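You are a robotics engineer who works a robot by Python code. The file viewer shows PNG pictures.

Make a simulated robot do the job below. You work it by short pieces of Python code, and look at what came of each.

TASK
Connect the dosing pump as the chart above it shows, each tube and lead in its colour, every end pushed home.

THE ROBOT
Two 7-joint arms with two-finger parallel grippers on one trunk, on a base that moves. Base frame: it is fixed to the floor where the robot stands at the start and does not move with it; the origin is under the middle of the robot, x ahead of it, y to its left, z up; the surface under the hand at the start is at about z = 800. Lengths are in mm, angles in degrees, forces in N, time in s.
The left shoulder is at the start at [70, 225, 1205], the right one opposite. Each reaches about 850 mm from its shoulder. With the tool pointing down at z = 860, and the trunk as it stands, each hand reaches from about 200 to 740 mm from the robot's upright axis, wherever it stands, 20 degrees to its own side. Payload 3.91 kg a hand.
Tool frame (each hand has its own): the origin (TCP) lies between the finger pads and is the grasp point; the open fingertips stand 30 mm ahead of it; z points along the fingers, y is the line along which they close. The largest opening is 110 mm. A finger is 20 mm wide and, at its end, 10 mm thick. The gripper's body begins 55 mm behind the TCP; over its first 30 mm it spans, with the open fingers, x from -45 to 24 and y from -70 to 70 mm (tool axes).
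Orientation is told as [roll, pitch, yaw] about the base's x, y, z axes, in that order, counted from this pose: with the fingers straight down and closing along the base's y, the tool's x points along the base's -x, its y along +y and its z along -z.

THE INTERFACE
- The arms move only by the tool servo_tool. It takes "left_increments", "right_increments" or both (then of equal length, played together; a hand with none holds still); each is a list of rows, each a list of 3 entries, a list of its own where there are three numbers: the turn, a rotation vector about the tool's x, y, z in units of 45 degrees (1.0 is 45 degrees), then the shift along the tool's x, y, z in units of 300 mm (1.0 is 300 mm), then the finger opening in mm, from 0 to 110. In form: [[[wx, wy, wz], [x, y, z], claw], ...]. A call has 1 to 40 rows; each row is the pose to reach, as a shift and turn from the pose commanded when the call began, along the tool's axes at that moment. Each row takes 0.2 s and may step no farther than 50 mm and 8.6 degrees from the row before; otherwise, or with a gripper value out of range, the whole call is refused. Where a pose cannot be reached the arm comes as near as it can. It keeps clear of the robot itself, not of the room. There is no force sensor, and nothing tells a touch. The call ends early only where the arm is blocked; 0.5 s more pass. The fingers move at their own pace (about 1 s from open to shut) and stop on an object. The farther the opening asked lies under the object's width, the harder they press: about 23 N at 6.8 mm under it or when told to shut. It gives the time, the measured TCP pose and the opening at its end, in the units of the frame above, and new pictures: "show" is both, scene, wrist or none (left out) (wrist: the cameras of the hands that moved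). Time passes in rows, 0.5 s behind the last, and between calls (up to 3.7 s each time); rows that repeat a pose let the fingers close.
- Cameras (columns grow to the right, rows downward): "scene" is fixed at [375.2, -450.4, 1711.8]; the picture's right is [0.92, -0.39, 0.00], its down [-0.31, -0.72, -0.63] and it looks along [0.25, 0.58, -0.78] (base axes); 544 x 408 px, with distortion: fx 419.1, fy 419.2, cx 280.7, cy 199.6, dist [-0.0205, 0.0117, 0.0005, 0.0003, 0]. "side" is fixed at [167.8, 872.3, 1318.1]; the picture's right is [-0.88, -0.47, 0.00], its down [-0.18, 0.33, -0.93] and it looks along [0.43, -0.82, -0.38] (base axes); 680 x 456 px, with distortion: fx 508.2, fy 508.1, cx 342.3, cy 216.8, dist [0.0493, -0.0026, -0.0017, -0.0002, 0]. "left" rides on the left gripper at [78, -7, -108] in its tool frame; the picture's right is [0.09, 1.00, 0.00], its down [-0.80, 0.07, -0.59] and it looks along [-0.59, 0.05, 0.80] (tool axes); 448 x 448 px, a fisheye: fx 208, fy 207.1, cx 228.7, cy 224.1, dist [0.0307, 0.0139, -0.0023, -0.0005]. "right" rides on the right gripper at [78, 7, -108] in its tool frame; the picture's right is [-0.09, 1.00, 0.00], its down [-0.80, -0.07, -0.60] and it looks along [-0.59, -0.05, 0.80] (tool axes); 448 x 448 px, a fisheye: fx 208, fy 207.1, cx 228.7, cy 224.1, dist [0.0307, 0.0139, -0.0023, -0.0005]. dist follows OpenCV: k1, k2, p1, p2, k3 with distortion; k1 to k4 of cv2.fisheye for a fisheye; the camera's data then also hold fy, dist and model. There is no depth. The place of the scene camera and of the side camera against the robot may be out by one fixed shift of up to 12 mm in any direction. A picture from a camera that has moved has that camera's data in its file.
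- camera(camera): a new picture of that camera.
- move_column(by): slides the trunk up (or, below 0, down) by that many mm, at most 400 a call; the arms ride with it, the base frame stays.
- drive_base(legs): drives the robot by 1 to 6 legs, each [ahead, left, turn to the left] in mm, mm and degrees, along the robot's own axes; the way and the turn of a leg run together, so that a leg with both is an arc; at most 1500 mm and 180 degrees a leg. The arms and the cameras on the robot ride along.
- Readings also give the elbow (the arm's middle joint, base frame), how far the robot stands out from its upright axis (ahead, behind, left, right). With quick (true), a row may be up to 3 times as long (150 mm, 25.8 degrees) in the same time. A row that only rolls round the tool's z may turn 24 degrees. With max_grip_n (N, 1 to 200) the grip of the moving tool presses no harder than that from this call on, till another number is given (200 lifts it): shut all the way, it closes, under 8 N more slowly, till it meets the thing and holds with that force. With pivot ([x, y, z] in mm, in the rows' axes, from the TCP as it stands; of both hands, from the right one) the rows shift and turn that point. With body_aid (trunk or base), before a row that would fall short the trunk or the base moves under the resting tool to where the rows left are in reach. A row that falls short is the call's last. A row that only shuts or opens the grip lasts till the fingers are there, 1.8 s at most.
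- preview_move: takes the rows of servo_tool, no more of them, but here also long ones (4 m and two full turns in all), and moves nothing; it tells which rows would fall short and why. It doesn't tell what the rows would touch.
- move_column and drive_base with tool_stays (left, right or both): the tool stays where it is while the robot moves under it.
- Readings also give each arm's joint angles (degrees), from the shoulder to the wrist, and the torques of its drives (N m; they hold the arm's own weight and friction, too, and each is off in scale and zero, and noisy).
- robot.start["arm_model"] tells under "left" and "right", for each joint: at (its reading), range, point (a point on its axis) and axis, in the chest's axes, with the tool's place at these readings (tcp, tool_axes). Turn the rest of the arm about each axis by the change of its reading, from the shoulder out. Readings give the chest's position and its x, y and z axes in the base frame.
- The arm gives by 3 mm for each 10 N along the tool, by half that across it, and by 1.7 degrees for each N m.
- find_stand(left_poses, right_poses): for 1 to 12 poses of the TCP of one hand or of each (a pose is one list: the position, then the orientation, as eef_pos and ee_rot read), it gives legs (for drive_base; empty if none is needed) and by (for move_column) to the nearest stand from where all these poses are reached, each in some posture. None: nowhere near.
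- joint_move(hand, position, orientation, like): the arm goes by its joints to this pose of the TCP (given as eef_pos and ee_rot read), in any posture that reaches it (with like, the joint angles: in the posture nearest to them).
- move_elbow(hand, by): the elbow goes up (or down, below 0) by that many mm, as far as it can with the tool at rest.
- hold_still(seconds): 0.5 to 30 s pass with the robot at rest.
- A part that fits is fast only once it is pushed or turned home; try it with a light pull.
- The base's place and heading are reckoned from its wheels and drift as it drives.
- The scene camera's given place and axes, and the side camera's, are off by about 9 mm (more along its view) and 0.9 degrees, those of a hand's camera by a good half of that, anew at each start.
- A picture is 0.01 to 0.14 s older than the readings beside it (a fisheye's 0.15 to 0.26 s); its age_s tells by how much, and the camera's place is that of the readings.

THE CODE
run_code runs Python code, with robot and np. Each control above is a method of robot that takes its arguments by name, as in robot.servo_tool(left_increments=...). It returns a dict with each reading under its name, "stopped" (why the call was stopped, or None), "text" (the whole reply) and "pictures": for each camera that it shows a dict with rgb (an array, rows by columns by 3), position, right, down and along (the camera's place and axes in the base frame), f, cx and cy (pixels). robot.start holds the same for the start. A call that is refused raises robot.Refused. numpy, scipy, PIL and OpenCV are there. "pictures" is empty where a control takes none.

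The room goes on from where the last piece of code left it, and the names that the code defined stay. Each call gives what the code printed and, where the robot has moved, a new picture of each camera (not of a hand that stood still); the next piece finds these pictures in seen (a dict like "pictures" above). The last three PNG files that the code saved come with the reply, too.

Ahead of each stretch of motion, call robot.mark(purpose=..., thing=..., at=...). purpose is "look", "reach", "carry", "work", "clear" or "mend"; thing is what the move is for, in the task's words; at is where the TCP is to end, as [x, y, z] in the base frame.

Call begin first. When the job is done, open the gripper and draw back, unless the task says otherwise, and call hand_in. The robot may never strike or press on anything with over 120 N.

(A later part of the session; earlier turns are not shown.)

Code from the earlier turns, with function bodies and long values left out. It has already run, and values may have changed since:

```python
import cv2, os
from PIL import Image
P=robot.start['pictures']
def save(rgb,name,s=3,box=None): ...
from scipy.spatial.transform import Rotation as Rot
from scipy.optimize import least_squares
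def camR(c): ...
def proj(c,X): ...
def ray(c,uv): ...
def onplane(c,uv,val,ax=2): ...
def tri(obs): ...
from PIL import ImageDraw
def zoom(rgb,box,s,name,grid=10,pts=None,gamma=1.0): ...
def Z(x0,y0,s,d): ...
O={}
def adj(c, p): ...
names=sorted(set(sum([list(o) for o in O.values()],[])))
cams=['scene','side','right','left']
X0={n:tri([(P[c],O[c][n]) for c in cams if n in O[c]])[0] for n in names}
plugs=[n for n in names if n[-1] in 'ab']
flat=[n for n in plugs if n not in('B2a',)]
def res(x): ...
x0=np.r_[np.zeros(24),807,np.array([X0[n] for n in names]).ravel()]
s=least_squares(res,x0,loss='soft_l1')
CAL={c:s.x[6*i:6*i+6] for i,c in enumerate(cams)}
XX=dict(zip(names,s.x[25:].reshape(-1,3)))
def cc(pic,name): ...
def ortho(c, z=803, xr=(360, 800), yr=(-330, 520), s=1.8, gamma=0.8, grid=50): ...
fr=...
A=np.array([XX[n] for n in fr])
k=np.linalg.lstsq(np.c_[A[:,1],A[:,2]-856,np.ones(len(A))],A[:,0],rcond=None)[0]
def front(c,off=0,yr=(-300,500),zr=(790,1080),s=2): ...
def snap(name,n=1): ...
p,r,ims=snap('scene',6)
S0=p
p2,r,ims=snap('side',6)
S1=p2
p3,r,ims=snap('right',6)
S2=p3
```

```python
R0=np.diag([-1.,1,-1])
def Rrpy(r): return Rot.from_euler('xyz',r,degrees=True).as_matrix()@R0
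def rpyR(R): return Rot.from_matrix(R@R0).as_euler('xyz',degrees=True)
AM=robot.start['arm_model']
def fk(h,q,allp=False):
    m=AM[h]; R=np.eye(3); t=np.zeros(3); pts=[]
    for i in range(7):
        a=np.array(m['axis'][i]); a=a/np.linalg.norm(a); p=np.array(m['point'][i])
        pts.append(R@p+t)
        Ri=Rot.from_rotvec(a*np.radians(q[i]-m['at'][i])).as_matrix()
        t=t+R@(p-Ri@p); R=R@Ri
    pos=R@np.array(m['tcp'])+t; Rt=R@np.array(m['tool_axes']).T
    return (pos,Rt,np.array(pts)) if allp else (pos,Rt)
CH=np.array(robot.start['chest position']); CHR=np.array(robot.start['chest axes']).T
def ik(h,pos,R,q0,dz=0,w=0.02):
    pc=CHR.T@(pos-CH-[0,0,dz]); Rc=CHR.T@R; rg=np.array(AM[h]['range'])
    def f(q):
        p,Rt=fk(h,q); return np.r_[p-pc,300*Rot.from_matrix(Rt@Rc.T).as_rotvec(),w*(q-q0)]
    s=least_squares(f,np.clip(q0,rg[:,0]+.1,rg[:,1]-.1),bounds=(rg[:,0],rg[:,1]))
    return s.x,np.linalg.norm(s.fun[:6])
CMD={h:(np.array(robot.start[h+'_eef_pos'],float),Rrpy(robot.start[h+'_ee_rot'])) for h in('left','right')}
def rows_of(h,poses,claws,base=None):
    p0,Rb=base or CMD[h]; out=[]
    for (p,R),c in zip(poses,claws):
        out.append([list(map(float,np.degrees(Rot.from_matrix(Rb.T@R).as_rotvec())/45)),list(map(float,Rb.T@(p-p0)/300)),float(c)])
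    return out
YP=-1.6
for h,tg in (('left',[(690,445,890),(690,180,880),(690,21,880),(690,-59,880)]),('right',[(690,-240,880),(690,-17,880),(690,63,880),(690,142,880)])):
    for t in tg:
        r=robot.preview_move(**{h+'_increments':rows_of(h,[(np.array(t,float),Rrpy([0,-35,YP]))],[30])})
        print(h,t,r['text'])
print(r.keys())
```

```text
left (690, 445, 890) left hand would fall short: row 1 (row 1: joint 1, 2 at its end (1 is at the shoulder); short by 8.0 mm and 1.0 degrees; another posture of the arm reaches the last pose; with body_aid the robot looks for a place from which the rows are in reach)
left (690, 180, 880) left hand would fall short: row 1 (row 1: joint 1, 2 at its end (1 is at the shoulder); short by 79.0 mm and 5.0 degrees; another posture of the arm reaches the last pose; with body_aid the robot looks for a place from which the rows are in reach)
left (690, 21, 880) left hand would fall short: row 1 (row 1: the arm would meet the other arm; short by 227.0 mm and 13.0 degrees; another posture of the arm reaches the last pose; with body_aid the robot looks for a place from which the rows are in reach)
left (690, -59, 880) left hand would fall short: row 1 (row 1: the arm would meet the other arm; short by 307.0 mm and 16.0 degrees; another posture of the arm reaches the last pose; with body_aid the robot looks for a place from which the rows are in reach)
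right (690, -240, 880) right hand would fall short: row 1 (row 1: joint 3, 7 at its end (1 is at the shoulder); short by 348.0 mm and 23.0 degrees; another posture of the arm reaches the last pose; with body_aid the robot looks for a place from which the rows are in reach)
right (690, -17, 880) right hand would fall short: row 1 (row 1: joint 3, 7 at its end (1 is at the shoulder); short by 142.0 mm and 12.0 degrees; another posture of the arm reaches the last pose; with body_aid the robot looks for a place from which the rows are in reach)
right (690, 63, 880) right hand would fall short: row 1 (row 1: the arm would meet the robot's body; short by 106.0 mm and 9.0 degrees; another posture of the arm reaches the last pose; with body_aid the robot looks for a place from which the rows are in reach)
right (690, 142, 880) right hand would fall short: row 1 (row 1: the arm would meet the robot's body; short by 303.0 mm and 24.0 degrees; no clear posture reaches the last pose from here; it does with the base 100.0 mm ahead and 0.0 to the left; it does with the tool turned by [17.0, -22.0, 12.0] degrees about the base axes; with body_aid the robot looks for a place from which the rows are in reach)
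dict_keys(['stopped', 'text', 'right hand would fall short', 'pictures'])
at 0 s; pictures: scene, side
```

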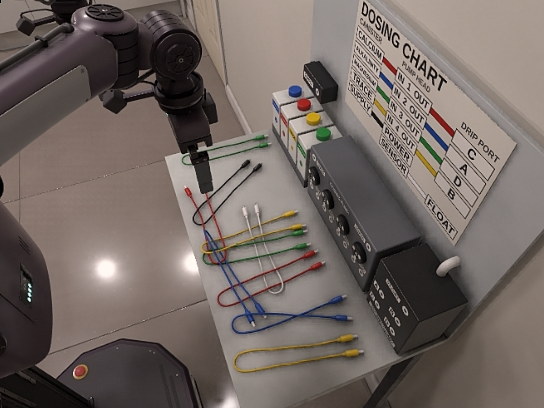

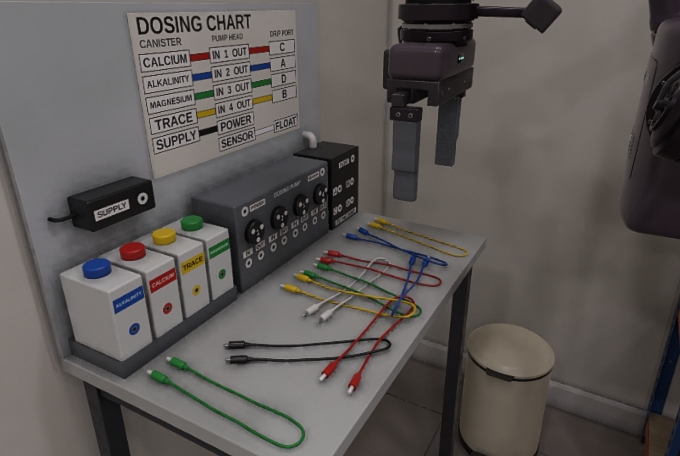

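```python
rng=np.random.default_rng(0)
def sols(h,pos,R,dz=0,n=40):
    rg=np.array(AM[h]['range']); out=[]
    for i in range(n):
        q0=rg[:,0]+(rg[:,1]-rg[:,0])*rng.uniform(.1,.9,7)
        q,e=ik(h,pos,R,q0,dz,w=0.001)
        if e<1:
            mg=np.min(np.minimum(q-rg[:,0],rg[:,1]-q)); el=CHR@fk(h,q,True)[2][3]+CH+[0,0,dz]
            out.append((mg,q,el))
    out.sort(key=lambda a:-a[0]); return out
for h,t,yw in (('left',(690,250,880),YP),('right',(690,-120,880),YP),('left',(430,330,830),90),('left',(470,-60,830),-100),('right',(560,200,830),80)):
    print(h,t,yw)
    for mg,q,el in sols(h,np.array(t,float),Rrpy([0,-35,yw]),n=30)[:10]: print('  ',round(mg),q.round(0),el.round(0))
```

```text
left (690, 250, 880) -1.6
   38 [ 33.  15.  -6.  74. -40. -65.  43.] [244. 302. 972.]
   38 [  89.   40. -109.   74.  -41.  -15.  121.] [ 312.  403. 1193.]
   36 [ 37.  22. -15.  73. -48. -59.  58.] [253. 333. 992.]
   35 [ 31.  12.  -2.  75. -34. -67.  34.] [240. 286. 964.]
   33 [  91.   39. -114.   75.  -40.  -13.  123.] [ 315.  400. 1203.]
   33 [ 39.  25. -20.  72. -51. -56.  64.] [ 258.  346. 1003.]
   33 [ 66.  41. -71.  72. -51. -29. 101.] [ 291.  408. 1113.]
   30 [ 48.  34. -39.  71. -54. -44.  81.] [ 272.  382. 1046.]
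   30 [ 48.  34. -39.  71. -54. -44.  82.] [ 272.  383. 1046.]
   15 [ 31.  -8.  10.  77.  21. -71. -31.] [239. 184. 959.]
right (690, -120, 880) -1.6
   38 [ 44.  15. -34.  71. -42. -64.  74.] [ 286. -293. 1007.]
   35 [ 40.  12. -28.  72. -34. -68.  61.] [ 273. -277.  989.]
   34 [  86.   23. -104.   69.  -50.  -23.  134.] [ 354. -322. 1181.]
   34 [  86.   23. -104.   69.  -50.  -23.  134.] [ 354. -322. 1181.]
   33 [ 37.  10. -25.  73. -26. -70.  51.] [ 265. -266.  979.]
   32 [ 79.  24. -92.  68. -52. -30. 126.] [ 347. -329. 1152.]
   31 [ 58.  22. -55.  68. -53. -51.  99.] [ 316. -322. 1062.]
   30 [ 74.  25. -83.  68. -54. -35. 120.] [ 341. -332. 1130.]
   30 [ 60.  23. -59.  68. -54. -49. 103.] [ 321. -325. 1072.]
   30 [ 72.  25. -80.  68. -54. -37. 118.] [ 339. -332. 1121.]
left (430, 330, 830) 90
   2 [ 105.   26. -145.  101.  -74.   -6. -108.] [ 341.  344. 1261.]
   2 [   4.   32.  -20.  108.   -6. -113.  113.] [107. 376. 947.]
   2 [   6.   36.  -26.  108.    8. -113.  106.] [115. 394. 960.]
   2 [   6.   36.  -27.  108.    8. -113.  105.] [116. 394. 960.]
   2 [  10.   40.  -33.  108.   20. -113.   99.] [126. 408. 973.]
   1 [  12.   42.  -38.  107.   28. -114.   95.] [135. 416. 981.]
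   0 [  14.   43.  -41.  107.   32. -115.   92.] [140. 420. 986.]
   0 [  15.   44.  -43.  107.   35. -115.   91.] [144. 422. 990.]
   0 [  15.   44.  -44.  107.   35. -115.   91.] [144. 422. 990.]
   0 [  97.   33. -132.   99.  -84.  -14. -112.] [ 329.  377. 1225.]
left (470, -60, 830) -100
   38 [  77.   22. -100.   84.  -46.   12.   51.] [ 347.  320. 1135.]
   28 [ 68.  22. -87.  82. -56.   5.  44.] [ 334.  321. 1097.]
   25 [ 65.  22. -83.  81. -59.   3.  42.] [ 330.  319. 1086.]
   9 [ 49.  17. -57.  77. -75. -13.  30.] [ 299.  294. 1022.]
   9 [ 49.  16. -57.  77. -75. -13.  30.] [ 299.  294. 1021.]
   9 [ 49.  16. -57.  76. -75. -14.  30.] [ 298.  293. 1020.]
   1 [ 41.  10. -42.  74. -83. -25.  25.] [278. 266. 991.]
   0 [  22.  -23.  -18.   74.   82. -111. -155.] [190. 102. 958.]
   0 [  22.  -23.  -18.   74.   82. -111. -155.] [190. 102. 958.]
   0 [ 104.    5. -147.   88.    2.   23.   86.] [ 365.  241. 1263.]
right (560, 200, 830) 80
   14 [  75.   -9. -100.   45.  -43.   10.   66.] [ 353. -159. 1127.]
   14 [ 69.  -9. -83.  41. -51.  -1.  52.] [ 344. -156. 1100.]
   13 [  82.  -10. -116.   49.  -31.   18.   82.] [ 359. -155. 1157.]
   13 [  83.  -10. -117.   49.  -30.   18.   83.] [ 359. -155. 1158.]
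   13 [  83.  -10. -117.   49.  -30.   18.   83.] [ 359. -155. 1159.]
   13 [ 64. -10. -71.  39. -55. -10.  42.] [ 335. -152. 1082.]
   6 [ 48. -17. -30.  39. -55. -44.   9.] [ 294. -128. 1028.]
   5 [ 46. -18. -25.  40. -53. -49.   4.] [ 285. -122. 1021.]
   0 [ 40. -23. -14.  44. -45. -60. -11.] [ 261. -104. 1006.]
   0 [ 40. -23. -14.  44. -45. -60. -12.] [ 260. -103. 1006.]
at 0 s; pictures: none, as the robot has not moved
```

```python
def best(h,pos,R,dz,q0=None):
    rg=np.array(AM[h]['range']); b=(-1,None)
    for q0 in ([33,15,-6,74,-40,-65,43],[60,30,-60,70,-50,-35,95],[88,30,-105,74,-40,-15,120],[77,22,-100,84,-46,12,51],[10,40,-33,108,20,-113,99]):
        q,e=ik(h,np.array(pos,float),R,np.array(q0,float),dz,w=0.003)
        mg=np.min(np.minimum(q-rg[:,0],rg[:,1]-q))
        if e<1 and mg>b[0]: b=(mg,q)
    return b
T=[('left',(710,445,890),YP),('left',(780,334,1048),YP),('left',(705,180,984),YP),('left',(700,21,876),YP),('left',(700,-59,876),YP),('left',(640,17,826),0),('left',(640,105,826),0),('left',(474,315,826),90),('left',(430,315,826),90),('left',(480,-55,826),-78),('left',(605,360,826),33),
('right',(695,-240,866),YP),('right',(700,63,876),YP),('right',(700,-17,876),YP),('right',(700,-95,984),YP),('right',(640,87,826),0),('right',(560,185,826),80),('right',(635,-152,826),-25)]
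for h,t,yw in T:
    print(h,t,yw,[(dz,round(b[0]),None if b[1] is None else int(b[1][3])) for dz in (60,0,-80,-160) for b in [best(h,t,Rrpy([0,-35,yw]),dz)]])
sd=cc(P['side'],'side'); sc=cc(P['scene'],'scene')
for a,b in (((856,569),(409,752)),((882,636),(408,822)),((910,538),(449,822))):
    print(tri([(sd,Z(225,130,9,{0:a})[0]),(sc,Z(295,140,7,{0:b})[0])]))
```

```text
left (710, 445, 890) -1.6 [(60, 41, 42), (0, 40, 50), (-80, 38, 57), (-160, 29, 56)]
left (780, 334, 1048) -1.6 [(60, 40, 43), (0, 38, 43), (-80, 35, 41), (-160, 30, 33)]
left (705, 180, 984) -1.6 [(60, 34, 71), (0, 27, 72), (-80, 21, 77), (-160, 14, 78)]
left (700, 21, 876) -1.6 [(60, 29, 48), (0, 32, 53), (-80, 24, 58), (-160, 17, 59)]
left (700, -59, 876) -1.6 [(60, 14, 31), (0, 17, 40), (-80, 17, 44), (-160, 15, 40)]
left (640, 17, 826) 0 [(60, 35, 61), (0, 37, 68), (-80, 27, 80), (-160, 21, 85)]
left (640, 105, 826) 0 [(60, 48, 70), (0, 38, 80), (-80, 32, 87), (-160, 23, 93)]
left (474, 315, 826) 90 [(60, 11, 90), (0, 3, 98), (-80, 0, 99), (-160, 0, 103)]
left (430, 315, 826) 90 [(60, 10, 99), (0, 1, 107), (-80, 0, 109), (-160, 0, 113)]
left (480, -55, 826) -78 [(60, 47, 83), (0, 43, 91), (-80, 38, 100), (-160, 39, 103)]
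left (605, 360, 826) 33 [(60, 53, 79), (0, 44, 87), (-80, 31, 95), (-160, 20, 100)]
right (695, -240, 866) -1.6 [(60, 45, 65), (0, 43, 71), (-80, 33, 77), (-160, 25, 80)]
right (700, 63, 876) -1.6 [(60, 11, 28), (0, 15, 38), (-80, 16, 42), (-160, 13, 39)]
right (700, -17, 876) -1.6 [(60, 28, 47), (0, 30, 51), (-80, 23, 56), (-160, 17, 68)]
right (700, -95, 984) -1.6 [(60, 28, 65), (0, 25, 74), (-80, 19, 77), (-160, 14, 75)]
right (640, 87, 826) 0 [(60, 15, 41), (0, 19, 51), (-80, 19, 57), (-160, 14, 57)]
right (560, 185, 826) 80 [(60, 12, 35), (0, 17, 48), (-80, 21, 57), (-160, 22, 61)]
right (635, -152, 826) -25 [(60, 46, 68), (0, 37, 80), (-80, 27, 87), (-160, 17, 92)]
(array([713.17, -64.01, 923.55]), [np.float64(0.19673925666300252), np.float64(0.2028115108519912)])
(array([711.09, -75.15, 901.45]), [np.float64(0.7625395854585099), np.float64(0.7889899023674426)])
(array([712.52, -90.69, 923.32]), [np.float64(0.24966977493809508), np.float64(0.26666022974477716)])
at 0 s; pictures: none, as the robot has not moved
```

```python
def circ(c,ax,r,n=24):
    ax=np.array(ax,float); u=np.cross(ax,[0,0,1.]); u/=np.linalg.norm(u); v=np.cross(ax,u)
    t=np.linspace(0,2*np.pi,n,endpoint=False); return c+r*(np.cos(t)[:,None]*u+np.sin(t)[:,None]*v)
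PL=dict(r=7.0,L=26.,rp=3.5,Lp=11.,rs=4.3,Ls=8.)
def plug_hulls(c,ctr,ax,PL=PL):
    H=[]
    for s0,s1,r in ((-PL['L']/2,PL['L']/2,PL['r']),(PL['L']/2,PL['L']/2+PL['Lp'],PL['rp']),(-PL['L']/2-PL['Ls'],-PL['L']/2,PL['rs'])):
        uv=proj(c,np.r_[circ(ctr+ax*s0,ax,r),circ(ctr+ax*s1,ax,r)]).astype(np.float32)
        H.append(cv2.convexHull(uv)[:,0])
    return H
def axy(yaw,pit=0): 
    a,b=np.radians([yaw,pit]); return np.array([np.cos(a)*np.cos(b),np.sin(a)*np.cos(b),np.sin(b)])
def view(c,ctr,half=18,s=14,polys=(),pts=None,gamma=.75):
    uv=proj(c,ctr)[0]; Hh,W=c['rgb'].shape[:2]
    x0=int(np.clip(uv[0]-half,0,W-2*half)); y0=int(np.clip(uv[1]-half,0,Hh-2*half))
    im=zoom(c['rgb'],(x0,y0,x0+2*half,y0+2*half),s,None,pts=pts,gamma=gamma); d=ImageDraw.Draw(im)
    for H in polys:
        q=[tuple((p-[x0,y0]+.5)*s) for p in H]; d.line(q+[q[0]],fill=(0,255,255))
    return im
def tile(ims,name,nc=3):
    w=max(i.width for i in ims); h=max(i.height for i in ims); nr=-(-len(ims)//nc)
    T=Image.new('RGB',(w*min(nc,len(ims)),h*nr))
    for i,m in enumerate(ims): T.paste(m,((i%nc)*w,(i//nc)*h))
    T.save(name)
sd=cc(S1,'side'); sc=cc(S0,'scene')
ims=[]
for c in (sd,sc):
  for n,yw in (('G1a',-1),('Ka',32),('Y1a',0)):
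    ims.append(view(c,XX[n],polys=plug_hulls(c,XX[n],axy(yw))))
tile(ims,'a.png')
```

```text
at 0 s; pictures: a.png
```

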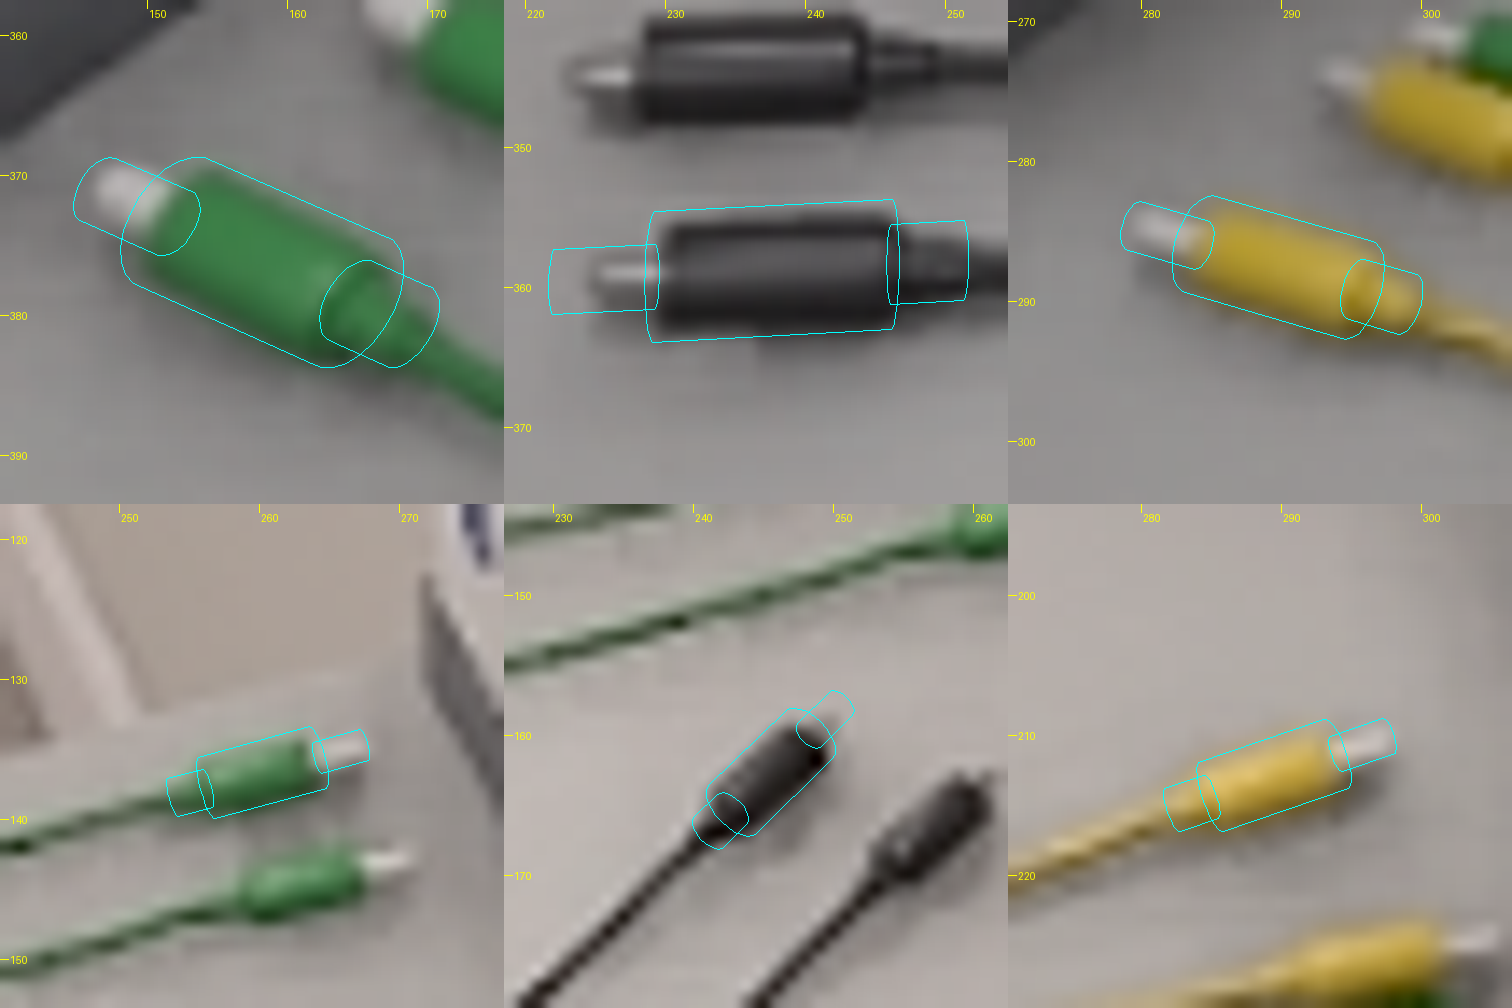

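```python
PL.update(r=6.0,L=24.,rp=2.9,Lp=11.,rs=3.7,Ls=8.)
TH=33.; ZT=800.2
def grasp_pose(c,yaw,th=TH,clear=0.8,sfront=2.8):
    R=Rrpy([0,-th,yaw]); a=axy(yaw)
    s=PL['L']/2-sfront-20*np.cos(np.radians(th))
    corner=np.array([c[0],c[1],ZT+clear])+a*s
    return corner-R@np.array([10,0,30.]),R
gp,gR=grasp_pose(XX['Y1a'],0); print(gp, gR.T@(XX['Y1a']-gp))
q0=np.array(robot.start['left_joint angles'])
tp=np.array([560,190,960.]); tR=Rrpy([0,-TH,0])
for like in ([33,15,-6,74,-40,-65,43],[60,35,-60,85,-50,-35,95],[85,45,-100,90,-40,-15,120]):
    q,e=ik('left',tp,tR,np.array(like,float),w=0.01); print(q.round(0),e,(CHR@fk('left',q,True)[2][3]+CH).round(0))
    for t in np.linspace(0,1,7):
        p,R=fk('left',q0+(q-q0)*t); print('   ',(CHR@p+CH).round(0),rpyR(CHR@R).round(0))
```

```text
[642.88 151.87 831.61] [ 0.81  0.   29.75]
[ 16.  -6.   6. 112. -41. -96.  34.] 0.002328070233366704 [172. 197. 923.]
    [ 320.  396. 1190.] [-0. -0.  0.]
    [ 408.  401. 1132.] [  2. -18. -21.]
    [ 496.  376. 1094.] [ 11. -36. -35.]
    [ 563.  345. 1074.] [ 23. -50. -40.]
    [ 599.  316. 1047.] [ 24. -57. -31.]
    [ 599.  271. 1003.] [ 12. -51. -10.]
    [560. 190. 960.] [  0. -33.   0.]
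[ 64.  47. -60. 106. -82. -40. 136.] 0.002753480671844915 [ 271.  432. 1118.]
    [ 320.  396. 1190.] [-0. -0.  0.]
    [ 343.  441. 1141.] [-4. -7.  7.]
    [ 378.  453. 1079.] [ -7. -11.  12.]
    [ 423.  428. 1018.] [ -9. -14.  14.]
    [475. 371. 973.] [ -9. -18.  13.]
    [523. 288. 953.] [ -6. -24.   8.]
    [560. 190. 960.] [ -0. -33.  -0.]
[ 95.  50. -99. 109. -66. -26. 145.] 0.0017417639161996072 [ 279.  441. 1220.]
    [ 320.  396. 1190.] [-0. -0.  0.]
    [ 336.  443. 1135.] [-8. -7. 10.]
    [ 372.  444. 1065.] [-15. -10.  17.]
    [ 424.  399. 1004.] [-19. -12.  18.]
    [478. 326. 966.] [-18. -15.  16.]
    [523. 249. 953.] [-12. -22.  10.]
    [560. 190. 960.] [ -0. -33.  -0.]
at 0 s; pictures: none, as the robot has not moved
```

```python
tp=np.array([590,160,915.]); tR=Rrpy([0,-TH,0])
q,e=ik('left',tp,tR,np.array([88,40,-100,90,-45,-15,125.]),w=0.01); print(q)
robot.mark(purpose='reach',thing='yellow tube, end for TRACE',at=[float(v) for v in gp])
r=robot.joint_move(hand='left',position=tp.tolist(),orientation=[0,-TH,0],like=q.tolist())
print(r['text'])
CMD['left']=(tp,tR); ST=r
```

```text
[  90.38   41.16 -101.8    98.89  -59.06  -28.77  142.28]
time_s: 4.6
left_eef_pos: [590.2, 159.6, 914.1]
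left_ee_rot: [-0.2, -32.8, 0.1]
left_width: 110.1
left_joint angles: [88.0, 41.9, -97.5, 99.7, -61.8, -30.2, 142.0]
left_joint torques: [16.79, 0.56, 9.1, 0.29, 0.65, -0.41, -0.04]
left_elbow: [305.9, 411.5, 1193.4]
right_eef_pos: [440.5, 42.1, 1231.4]
right_ee_rot: [-0.2, 0.1, 0.1]
right_width: 110.1
right_joint angles: [162.2, -5.8, -133.2, 85.4, -38.1, 75.0, -170.7]
right_joint torques: [13.03, 7.27, 1.64, -7.62, -0.09, -0.14, -0.16]
right_elbow: [175.3, -177.4, 1479.8]
trunk travel left (down, up): [-700.0, 240.0]
robot x, y, heading: [0.6, 0.3, -0.0]
stands out: [614.0, 265.0, 482.0, 285.0]
chest position: [5.1, 1.4, 1201.5]
chest axes: [[1.0, 0.0, -0.004], [0.0, 1.0, -0.0012], [0.004, 0.0012, 1.0]]
at 5 s; pictures: scene, left, side
```

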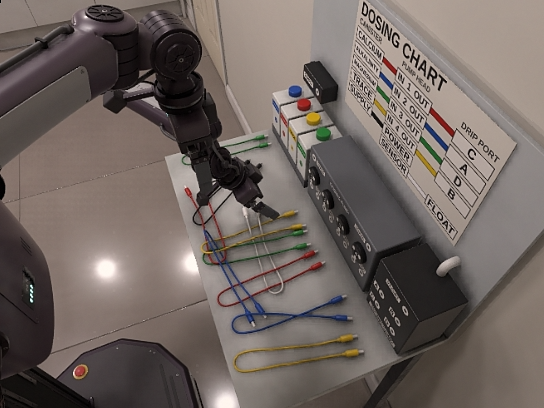

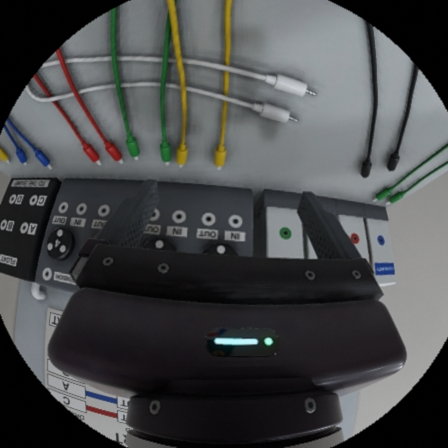

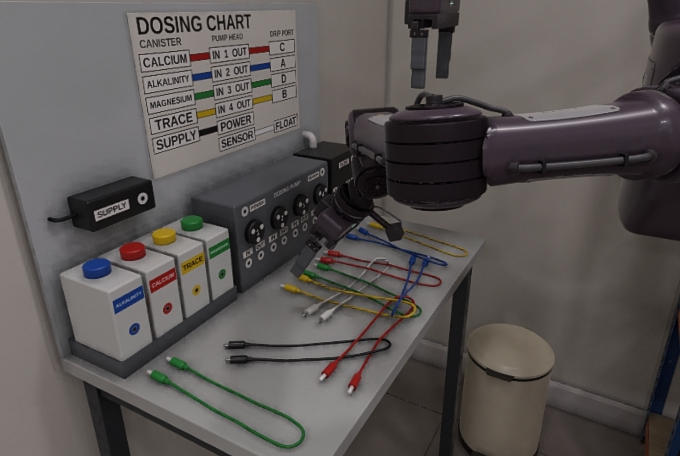

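```python
SOCK=['ALK','CAL','TRA','MAG','IN1','OUT1','IN2','OUT2','IN3','OUT3','IN4','OUT4','POWER','SENSOR','A','B','C','D','FLOAT','SUP']
def pax(): 
    n=axy(YP); return n,np.array([-n[1],n[0],0]),np.array([0,0,1.])
def patch(c,X,half=16,res=.25):
    n,u,v=pax(); g=np.arange(-half,half+1e-6,res); U,V=np.meshgrid(-g,-g)
    pts=X+U.ravel()[:,None]*u+V.ravel()[:,None]*v
    uv=proj(c,pts).astype(np.float32).reshape(U.shape+(2,))
    return cv2.remap(c['rgb'].astype(np.float32),uv[...,0],uv[...,1],cv2.INTER_CUBIC)
def ringfit(c,name,X=None,search=5):
    X=XX[name] if X is None else X
    res=.25; half=12.5+search; im=patch(c,X,half,res)
    g=np.arange(-12.5,12.51,res); rr=np.hypot(*np.meshgrid(g,g))
    if name in('ALK','CAL','TRA','MAG'):
        ch={'ALK':0,'CAL':1,'TRA':2,'MAG':0}[name]; a=im[...,ch]; T=(rr>9.3).astype(np.float32)
    else:
        a=im.mean(2); T=((rr<9.3)&(rr>4.2)).astype(np.float32)
    T=cv2.GaussianBlur(T,(0,0),4); M=(rr<12.).astype(np.float32)
    Tz=(T-(T*M).sum()/M.sum())*M; num=cv2.matchTemplate(a,Tz,cv2.TM_CCORR)
    s1=cv2.matchTemplate(a,M,cv2.TM_CCORR); s2=cv2.matchTemplate(a*a,M,cv2.TM_CCORR)
    sc=num/np.sqrt(np.maximum(s2-s1**2/M.sum(),1)*(Tz**2).sum())
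    i,j=np.unravel_index(np.argmax(sc),sc.shape); di=dj=0
    if 0<i<sc.shape[0]-1 and 0<j<sc.shape[1]-1:
        di=.5*(sc[i-1,j]-sc[i+1,j])/(sc[i-1,j]-2*sc[i,j]+sc[i+1,j]); dj=.5*(sc[i,j-1]-sc[i,j+1])/(sc[i,j-1]-2*sc[i,j]+sc[i,j+1]); ok=True
    else: ok=False
    du=-((j+dj)*res-search); dv=-((i+di)*res-search); n,u,v=pax()
    return (float(sc[i,j]) if ok else 0.),np.array([du,dv]),proj(c,X+du*u+dv*v)[0],im
def rings(c,thr=.85,search=5,show=None,pr=True):
    out={}; ims=[]
    for n in SOCK:
        uv=proj(c,XX[n])[0]; Hh,W=c['rgb'].shape[:2]
        if not(5<uv[0]<W-5 and 5<uv[1]<Hh-5): continue
        s,d,p,im=ringfit(c,n,search=search)
        if s>thr:
            out[n]=(p,d,s)
            if pr: print(n,round(s,2),d,end=' | ')
            I=Image.fromarray(np.clip(255*(np.clip(im,0,255)/255)**.7,0,255).astype(np.uint8)).resize((280,280)); dd=ImageDraw.Draw(I); k_=140/(12.5+search); x=140-d[0]*k_; y=140-d[1]*k_
            dd.ellipse([x-9.3*k_,y-9.3*k_,x+9.3*k_,y+9.3*k_],outline=(255,0,255)); dd.text((2,2),n,fill=(255,255,0)); ims.append(I)
    if pr: print()
    if show and ims: tile(ims,show,5)
    return out
def flip(c,name,box=(60,60,400,300),s=4,pts=None,gamma=.7):
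    im=zoom(c['rgb'],box,s,None,grid=0,pts=pts,gamma=gamma).rotate(180)
    if name: im.save(name)
    return im
L1,_,_=snap('left',4); c=cc(L1,'left')
flip(c,'a.png',(0,40,448,310),3,pts=proj(c,[XX[n] for n in names]))
o=rings(c,show='b.png',thr=.75)
o=rings(sd,thr=.7); o=rings(sc,thr=.7)
```

```text
ALK 0.98 [-3.92  0.07] | CAL 0.82 [-2.29  0.72] | MAG 0.99 [-0.75  0.97] | IN1 0.97 [0.29 1.02] | OUT1 0.97 [1.21 1.77] | IN2 0.97 [1.67 1.5 ] | OUT3 0.97 [2.58 1.74] | IN4 0.97 [2.96 1.83] | OUT4 0.97 [3.14 1.91] | SENSOR 0.98 [3.75 1.2 ] | A 0.96 [4.68 1.2 ] | C 0.97 [4.48 2.11] | D 0.94 [4.85 2.1 ] | 
ALK 0.98 [ 0.02 -0.16] | CAL 0.98 [0.18 0.11] | TRA 0.93 [ 0.07 -0.27] | MAG 0.98 [0.24 0.05] | IN1 0.96 [-0.61 -0.41] | OUT1 0.96 [0.21 0.06] | IN2 0.92 [-0.18 -0.2 ] | OUT2 0.93 [-0.42 -0.72] | IN3 0.9 [-0.62 -0.23] | OUT3 0.95 [-0.31 -0.15] | IN4 0.95 [-0.32 -0.15] | OUT4 0.92 [-0.69 -0.51] | POWER 0.96 [0.1  0.11] | SENSOR 0.92 [0.28 0.04] | A 0.87 [ 0.38 -0.72] | B 0.77 [-0.64 -0.49] | C 0.87 [ 0.38 -0.26] | D 0.74 [-0.22 -0.36] | FLOAT 0.89 [0.68 0.1 ] | SUP 0.98 [-0.32 -0.55] | 
ALK 0.88 [-0.38 -0.14] | CAL 0.89 [ 0.4  -1.04] | TRA 0.81 [ 0.92 -0.94] | MAG 0.9 [-0.58  0.33] | OUT2 0.75 [ 0.92 -1.79] | OUT3 0.79 [ 0.83 -0.68] | OUT4 0.84 [ 0.55 -0.83] | POWER 0.76 [-0.53 -0.47] | SENSOR 0.89 [ 0.22 -0.52] | A 0.9 [-0.03 -0.5 ] | B 0.91 [-0.26 -0.48] | C 0.87 [ 0.26 -0.18] | D 0.88 [-0.13  0.03] | FLOAT 0.96 [ 0.01 -0.14] | SUP 0.83 [-1.26 -0.05] |
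at 5 s; pictures: a.png, b.png
```

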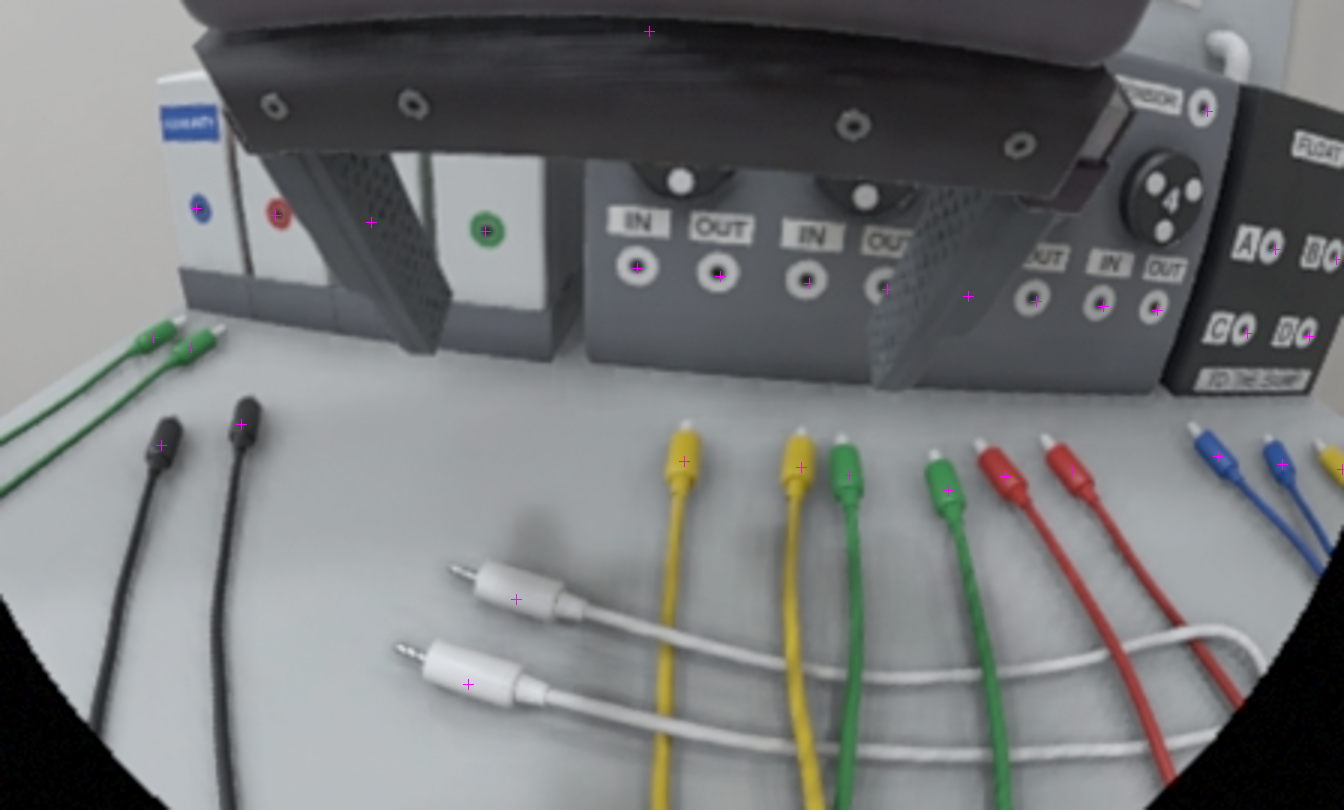

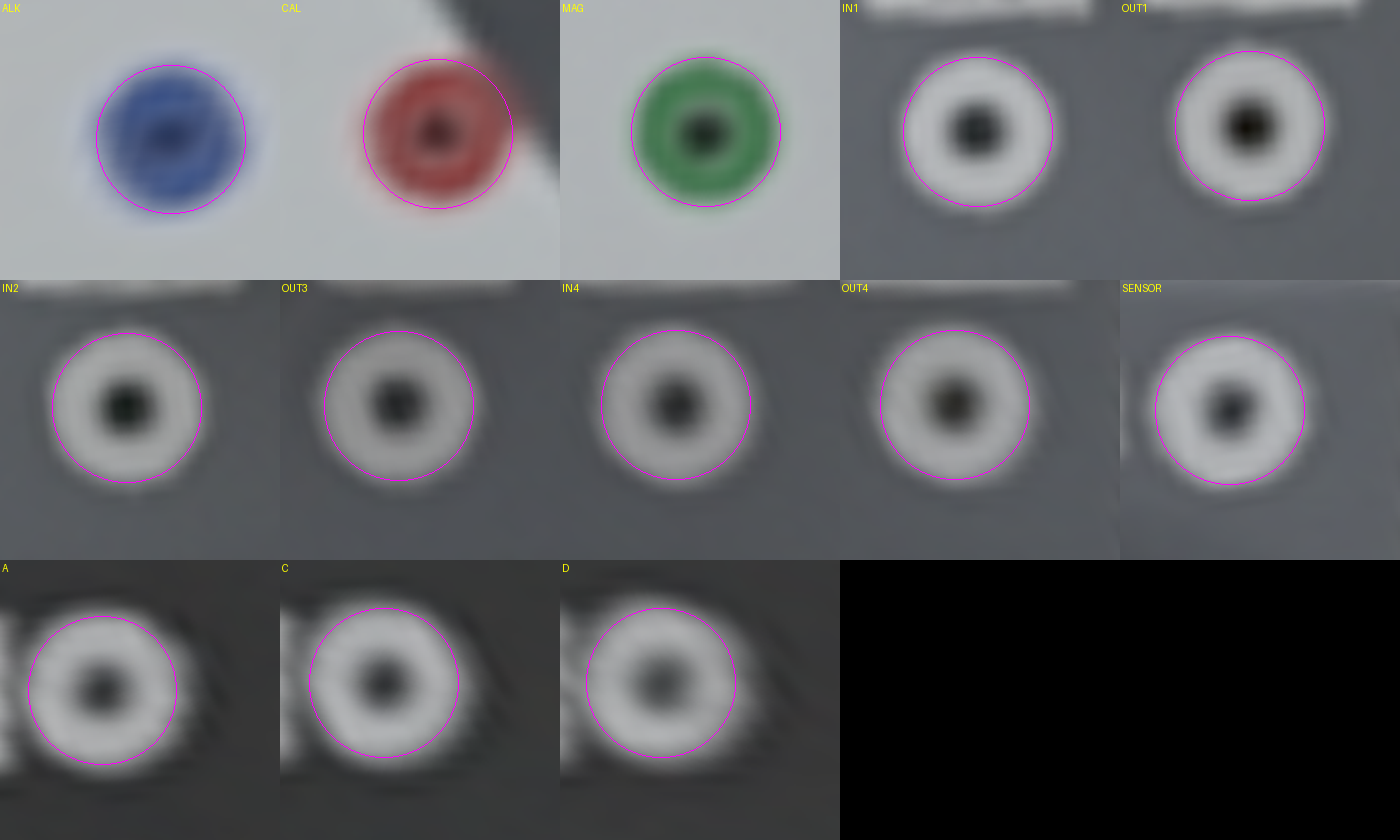

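```python
def ringfit(c,name,X=None,search=5):
    X=XX[name] if X is None else X
    res=.25; half=12.5+search; im=patch(c,X,half,res)
    g=np.arange(-12.5,12.51,res); rr=np.hypot(*np.meshgrid(g,g))
    if name in('ALK','CAL','TRA','MAG'):
        a=im.mean(2) if name!='TRA' else im[...,2]; T=((rr>9.9)*1.+(rr>3.3)*.35).astype(np.float32)
    else:
        a=im.mean(2); T=((rr<9.9)&(rr>3.6)).astype(np.float32)
    a=np.ascontiguousarray(a)
    T=cv2.GaussianBlur(T,(0,0),4); M=(rr<12.).astype(np.float32)
    Tz=(T-(T*M).sum()/M.sum())*M; num=cv2.matchTemplate(a,Tz,cv2.TM_CCORR)
    s1=cv2.matchTemplate(a,M,cv2.TM_CCORR); s2=cv2.matchTemplate(a*a,M,cv2.TM_CCORR)
    sc=num/np.sqrt(np.maximum(s2-s1**2/M.sum(),1)*(Tz**2).sum())
    i,j=np.unravel_index(np.argmax(sc),sc.shape); di=dj=0
    if 0<i<sc.shape[0]-1 and 0<j<sc.shape[1]-1:
        di=.5*(sc[i-1,j]-sc[i+1,j])/(sc[i-1,j]-2*sc[i,j]+sc[i+1,j]); dj=.5*(sc[i,j-1]-sc[i,j+1])/(sc[i,j-1]-2*sc[i,j]+sc[i,j+1]); ok=True
    else: ok=False
    du=-((j+dj)*res-search); dv=-((i+di)*res-search); n,u,v=pax()
    return (float(sc[i,j]) if ok else 0.),np.array([du,dv]),proj(c,X+du*u+dv*v)[0],im
VIEWS=[]
for n in cams:
    VIEWS.append(dict(cam=n,pic=P[n],obs={k_:(v,0.4) for k_,v in O[n].items()}))
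def addview(cam,pic,extra=None,thr=.93,search=6,pr=True):
    o=rings(cc(pic,cam),thr=thr,search=search,pr=pr); obs={n:(v[0],0.15) for n,v in o.items()}
    if extra: obs.update({k_:(v,0.6) for k_,v in extra.items()})
    VIEWS.append(dict(cam=cam,pic=pic,obs=obs))
ex={k_:np.array([448-v[0]/3-.5,310-v[1]/3-.5]) for k_,v in dict(Y1a=(684,453),Y1b=(798,458),G2a=(845,465),G2b=(943,484),R1a=(1000,469),R1b=(1068,463),B1a=(1213,450),B1b=(1279,459),Kb=(246,419),Ka=(165,440),Wb=(520,590),Wa=(470,673),G1a=(155,336),G1b=(193,346)).items()}
addview('left',L1,ex)
flat=[n for n in plugs if n not in('B2a','Wa','Wb')]
from scipy.sparse import lil_matrix
def BA(pr=True):
    global XX,CAL,YP,ZP
    hv=[i for i,v in enumerate(VIEWS) if v['cam'] in('left','right')]; nv=len(hv); N=len(names)
    fi=[names.index(n) for n in fr]; fl=[names.index(n) for n in flat]
    rowsz=[[names.index(n) for n in g] for g in (['IN1','OUT1','IN2','OUT2','IN3','OUT3','IN4','OUT4'],['ALK','CAL','TRA','MAG'],['A','B'],['C','D'],['POWER','SENSOR'])]
    pre=[([names.index(n) for n in v['obs']],np.array([o[0] for o in v['obs'].values()]),np.array([o[1] for o in v['obs'].values()])) for v in VIEWS]
    def res(x):
        r=[]; X=x[27:27+3*N].reshape(-1,3); pv=x[27+3*N:].reshape(-1,6)
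        for i,c in enumerate(cams):
            p=x[6*i:6*i+6]; sg=(0.55,8) if i<2 else (0.35,3); r+=[p[:3]/sg[0],p[3:]/sg[1]]
        for i,v in enumerate(VIEWS):
            j=cams.index(v['cam']); p=x[6*j:6*j+6]
            if i in hv: d=pv[hv.index(i)]; p=p+d; r+=[d[:3]/0.12,d[3:]/0.4]
            idx,uv,sg=pre[i]
            if len(idx): r.append(((proj(adj(v['pic'],p),X[idx])-uv)/sg[:,None]).ravel())
        r.append((X[fl,2]-x[24])/0.4); r.append([(x[24]-806)/1.5])
        r.append((X[fi,0]-x[25]-x[26]*X[fi,1])/0.25)
        for g in rowsz: r.append((X[g,2]-X[g,2].mean())/0.15)
        return np.concatenate(r)
    x0=np.r_[np.concatenate([CAL[c] for c in cams]),806,727.6,.028,np.array([XX[n] for n in names]).ravel(),np.concatenate([VIEWS[i].get('d',np.zeros(6)) for i in hv])]
    s=least_squares(res,x0,loss='soft_l1',x_scale='jac',max_nfev=30)
    CAL={c:s.x[6*i:6*i+6] for i,c in enumerate(cams)}; XX=dict(zip(names,s.x[27:27+3*N].reshape(-1,3))); ZP=s.x[24]; YP=-np.degrees(np.arctan(s.x[26]))
    for k_,i in enumerate(hv): VIEWS[i]['d']=s.x[27+3*N:].reshape(-1,6)[k_]
    if pr:
        print('rms',np.sqrt(np.mean(s.fun**2)),'plug z',ZP,'plane',s.x[25],YP); 
        for c in cams: print(c,CAL[c])
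        print([VIEWS[i]['d'] for i in hv][-4:])
BA()
for n in names: print(n,XX[n],end='; ')
c=cc(L1,'left'); print(); o=rings(c,thr=.9)
tile([view(c,XX['Y1a'],half=22,s=12,polys=plug_hulls(c,XX['Y1a'],axy(0))),view(c,XX['Wb'],half=30,s=9,polys=plug_hulls(c,XX['Wb'],axy(80))),view(cc(S0,'scene'),XX['Y1a'],polys=plug_hulls(cc(S0,'scene'),XX['Y1a'],axy(0)))],'a.png')
```

```text
ALK 0.96 [-3.9   0.08] | MAG 0.97 [-0.74  0.94] | IN1 0.97 [0.29 1.01] | OUT1 0.97 [1.21 1.77] | IN2 0.97 [1.67 1.5 ] | OUT3 0.97 [2.59 1.74] | IN4 0.97 [2.96 1.83] | OUT4 0.97 [3.13 1.91] | SENSOR 0.98 [3.75 1.2 ] | A 0.97 [4.65 1.19] | C 0.97 [4.46 2.11] | D 0.95 [4.83 2.1 ] | 
rms 0.5108814201001903 plug z 806.2647087672533 plane 729.3960622384819 -1.610720327247819
scene [-0.9  -0.18 -0.28  3.7  -3.    3.9 ]
side [-0.76  0.32 -0.03  0.29 -6.59  0.17]
right [ 0.14  0.33  0.16 -2.58  1.52 -2.47]
left [-0.38  0.28  0.13  2.69 -1.55 -0.58]
[array([ 0.02,  0.03,  0.02, -0.03,  0.02, -0.03]), array([-0.09,  0.03, -0.05,  0.04,  0.07,  0.06]), array([ 0.04, -0.01,  0.07, -0.  , -0.1 , -0.07])]
A [ 724.44 -175.6   898.4 ]; ALK [741.94 446.03 868.29]; B [ 722.68 -239.12  898.41]; B1a [ 662.66 -115.45  806.3 ]; B1b [ 651.06 -158.29  806.2 ]; B2a [461.11 -77.4  805.43]; B2b [489.36 -68.56 806.42]; C [ 724.44 -175.93  846.3 ]; CAL [740.13 382.12 868.29]; D [ 722.64 -239.84  846.31]; FLOAT [ 722.58 -242.17  958.19]; G1a [693.37 456.35 806.22]; G1b [690.51 421.   806.34]; G2a [656.63  87.48 806.41]; G2b [647.84  47.52 806.29]; IN1 [734.52 180.88 856.23]; IN2 [732.25 101.11 856.23]; IN3 [730.01  21.41 856.22]; IN4 [727.73 -58.84 856.22]; Ka [614.26 370.63 806.19]; Kb [640.39 342.89 806.26]; MAG [736.51 254.68 868.28]; OUT1 [733.43 142.85 856.23]; OUT2 [731.21  63.24 856.24]; OUT3 [728.9  -16.9  856.19]; OUT4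 [726.68 -96.91 856.21]; POWER [734.45 180.54 964.31]; R1a [656.79  17.98 806.29]; R1b [658.64 -18.01 806.31]; R2a [428.83 332.94 806.15]; R2b [475.22 329.13 806.11]; SENSOR [726.7  -95.5  964.32]; SUP [ 813.    335.69 1028.39]; TRA [738.36 318.52 868.3 ]; Wa [550.23 204.56 808.71]; Wb [582.08 198.7  808.81]; Y1a [660.15 152.47 806.33]; Y1b [661.03 106.3  806.23]; Y2a [ 640.13 -204.44  806.21]; Y2b [ 635.57 -237.76  806.26]; 
ALK 0.96 [ 0.07 -0.11] | MAG 0.98 [0.03 0.2 ] | IN1 0.97 [0.03 0.31] | OUT1 0.96 [0.09 0.42] | IN2 0.96 [0.12 0.43] | OUT3 0.97 [0.2  0.51] | IN4 0.97 [0.27 0.62] | OUT4 0.97 [0.29 0.63] | SENSOR 0.98 [0.38 0.6 ] | A 0.98 [0.49 0.67] | C 0.97 [0.51 0.77] | D 0.95 [0.58 0.86] |
at 5 s; pictures: a.png
```

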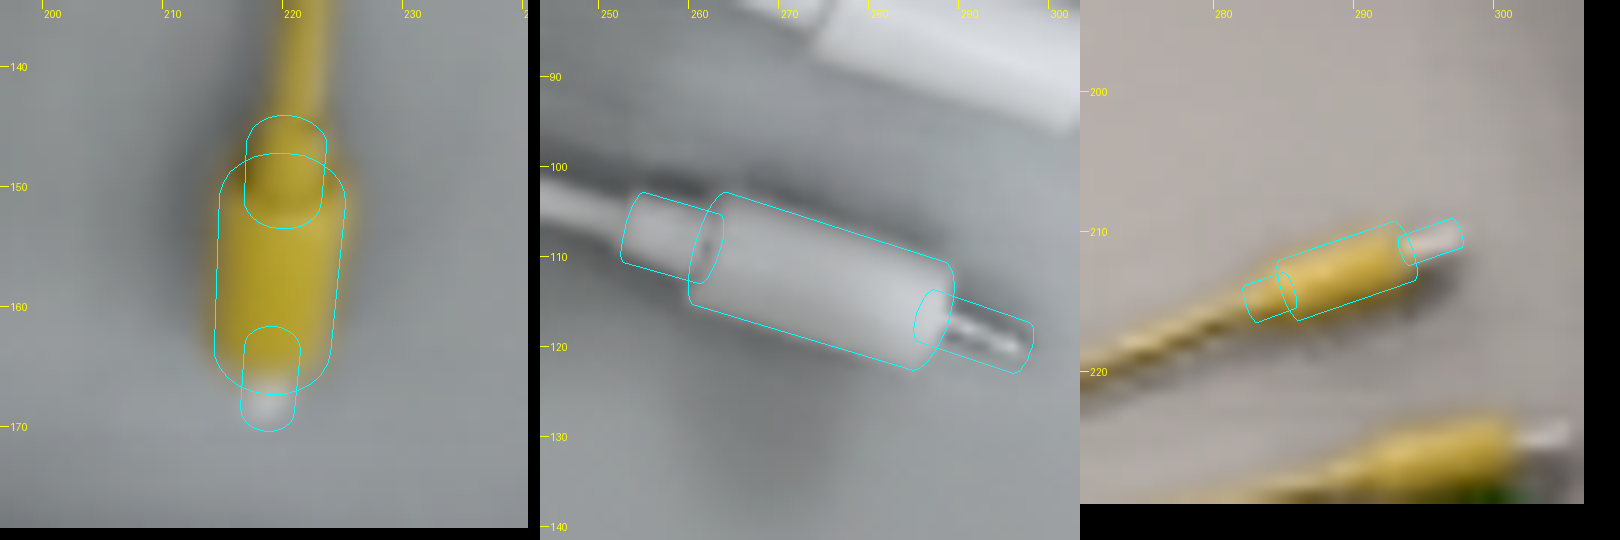

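```python
def meas(r,h): return np.array(r[h+'_eef_pos'],float),Rrpy(r[h+'_ee_rot'])
def finger_polys(c,pose,w,z0=0):
    p,R=pose; H=[]
    for sg in(-1,1):
        y=sg*w/2
        q=np.array([[10,y,z0-20],[10,y,30],[-10,y,30],[-10,y,z0-20]],float); 
        q=np.concatenate([np.linspace(q[i],q[(i+1)%4],6) for i in range(4)]); H.append(proj(c,p+q@R.T))
        q=np.array([[10,y,z0],[10,y,30],[10,y+sg*10,30],[10,y+sg*10,z0]],float)
        q=np.concatenate([np.linspace(q[i],q[(i+1)%4],6) for i in range(4)]); H.append(proj(c,p+q@R.T))
    return H
ps=meas(ST,'left'); print(ps[1].T@(L1['position']-ps[0]), ps[1].T@L1['along'])
ims=[]
for c in (L1,cc(L1,'left')):
    for sg in (-1,1): ims.append(view(c,ps[0]+ps[1]@np.array([0,sg*57,15]),half=35,s=10,polys=finger_polys(c,ps,110.1)))
tile(ims,'a.png',2)
```

```text
[  78.29   -7.37 -111.11] [-0.59  0.05  0.8 ]
at 5 s; pictures: a.png
```

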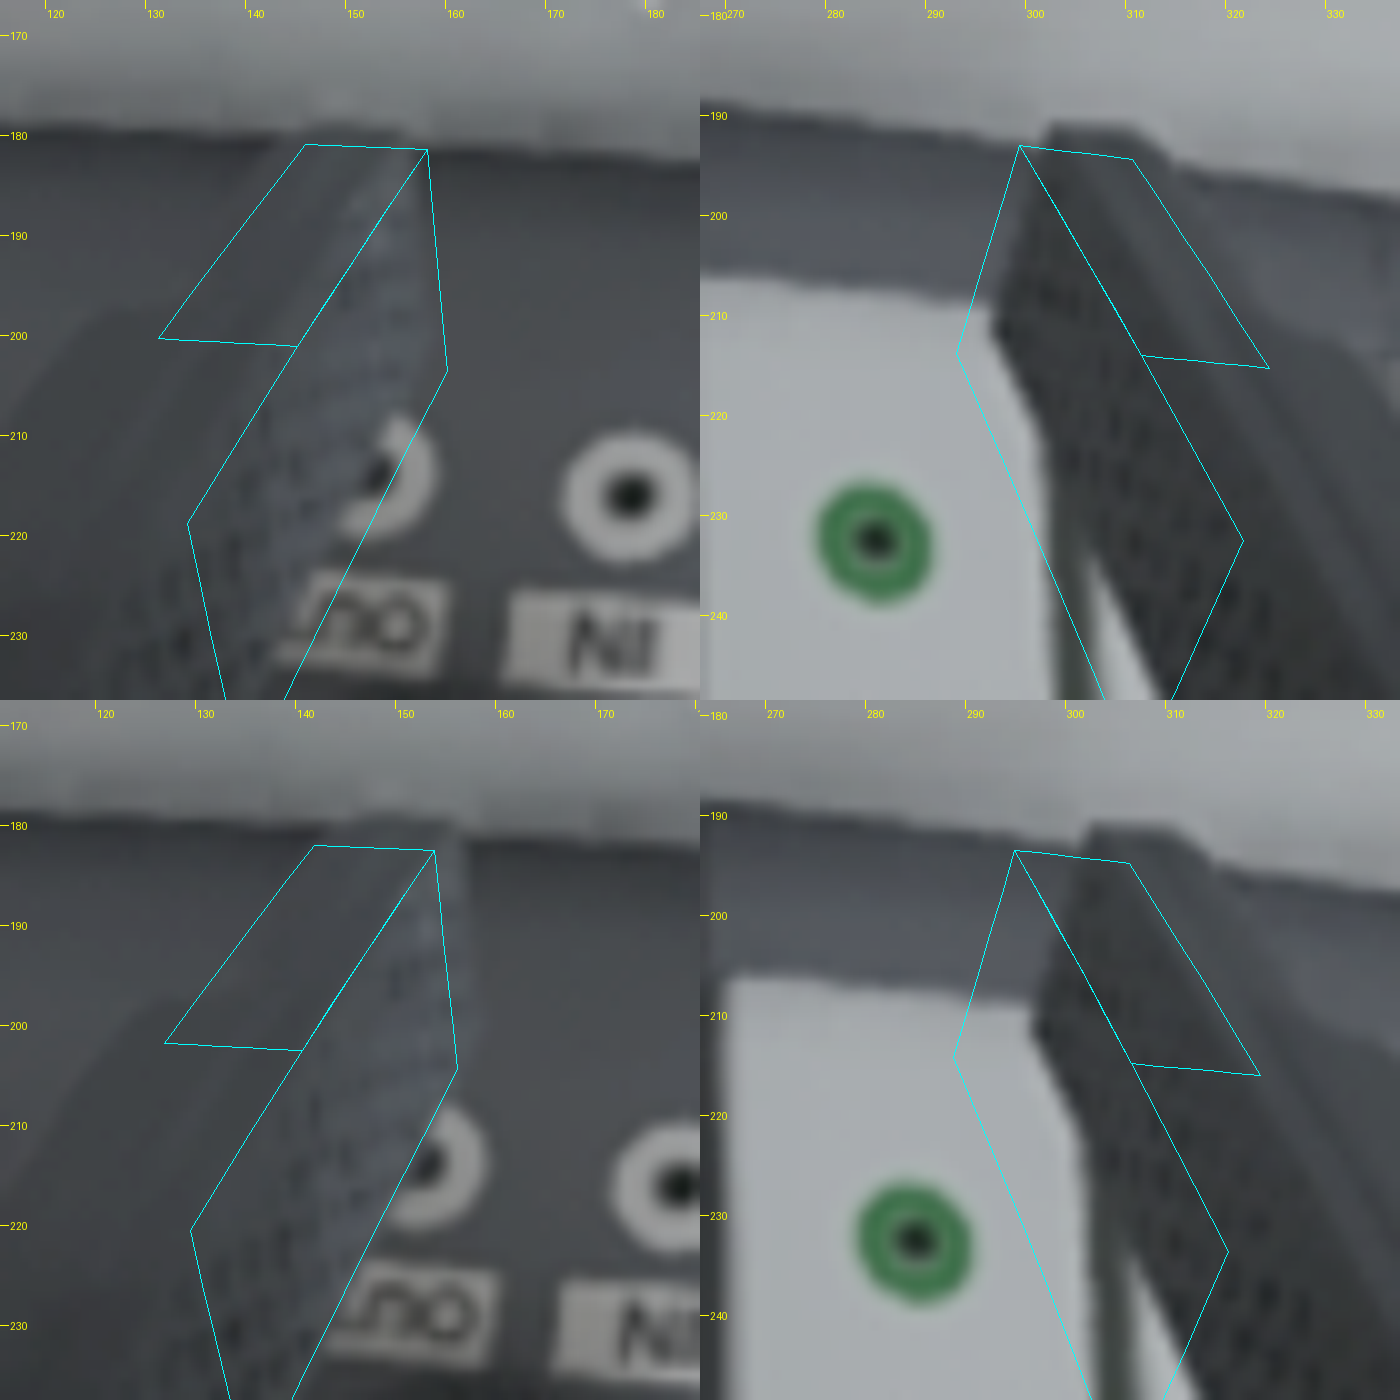

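```python
print(seen['left']['position'],L1['position'])
r=robot.hold_still(seconds=0.5); print(r['text'][:330])
L2,_,_=snap('left',2); ps=meas(r,'left'); print(L2['position'],ps[1].T@(L2['position']-ps[0]), ps[1].T@camR(L2).T)
ps0=meas(robot.start,'left'); print(ps0[1].T@(P['left']['position']-ps0[0]), ps0[1].T@camR(P['left']).T)
ps0=meas(robot.start,'right'); print(ps0[1].T@(P['right']['position']-ps0[0]))
print(np.abs(L2['rgb'].astype(float)-L1['rgb']).mean()); o=rings(cc(L2,'left'),thr=.9)
```

```text
[464.2 152.4 965.1] [464.2 152.4 965.1]
time_s: 5.2
left_eef_pos: [590.4, 159.8, 914.0]
left_ee_rot: [-0.2, -32.7, 0.1]
left_width: 110.1
left_joint angles: [88.0, 41.9, -97.5, 99.7, -61.8, -30.2, 142.0]
left_joint torques: [16.61, 0.25, 9.06, 0.33, 0.69, -0.45, -0.02]
left_elbow: [305.9, 411.5, 1193.4]
right_eef_pos: [440.7, 42.2, 1231.4]
right_ee_rot: [-0.2, 0.1, 0.
[464.4 152.7 965.1] [  78.43   -7.27 -111.05] [[ 0.09 -0.8  -0.59]
 [ 1.    0.07  0.06]
 [-0.   -0.6   0.8 ]]
[  77.91   -6.56 -109.1 ] [[ 0.09 -0.8  -0.59]
 [ 1.    0.07  0.05]
 [ 0.   -0.59  0.8 ]]
[  76.08    6.75 -108.29]
2.051497063669218
ALK 0.96 [-0.94 -0.86] | MAG 0.97 [-0.18 -0.6 ] | IN1 0.97 [-0.  -0.4] | OUT1 0.96 [ 0.19 -0.38] | IN2 0.96 [ 0.3  -0.24] | OUT3 0.97 [ 0.89 -0.22] | IN4 0.97 [ 1.03 -0.12] | OUT4 0.97 [ 1.07 -0.1 ] | SENSOR 0.99 [ 1.22 -0.55] | A 0.98 [ 1.44 -0.16] | C 0.97 [1.49 0.07] | D 0.95 [1.77 0.18] |
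at 5 s; pictures: scene, side
```

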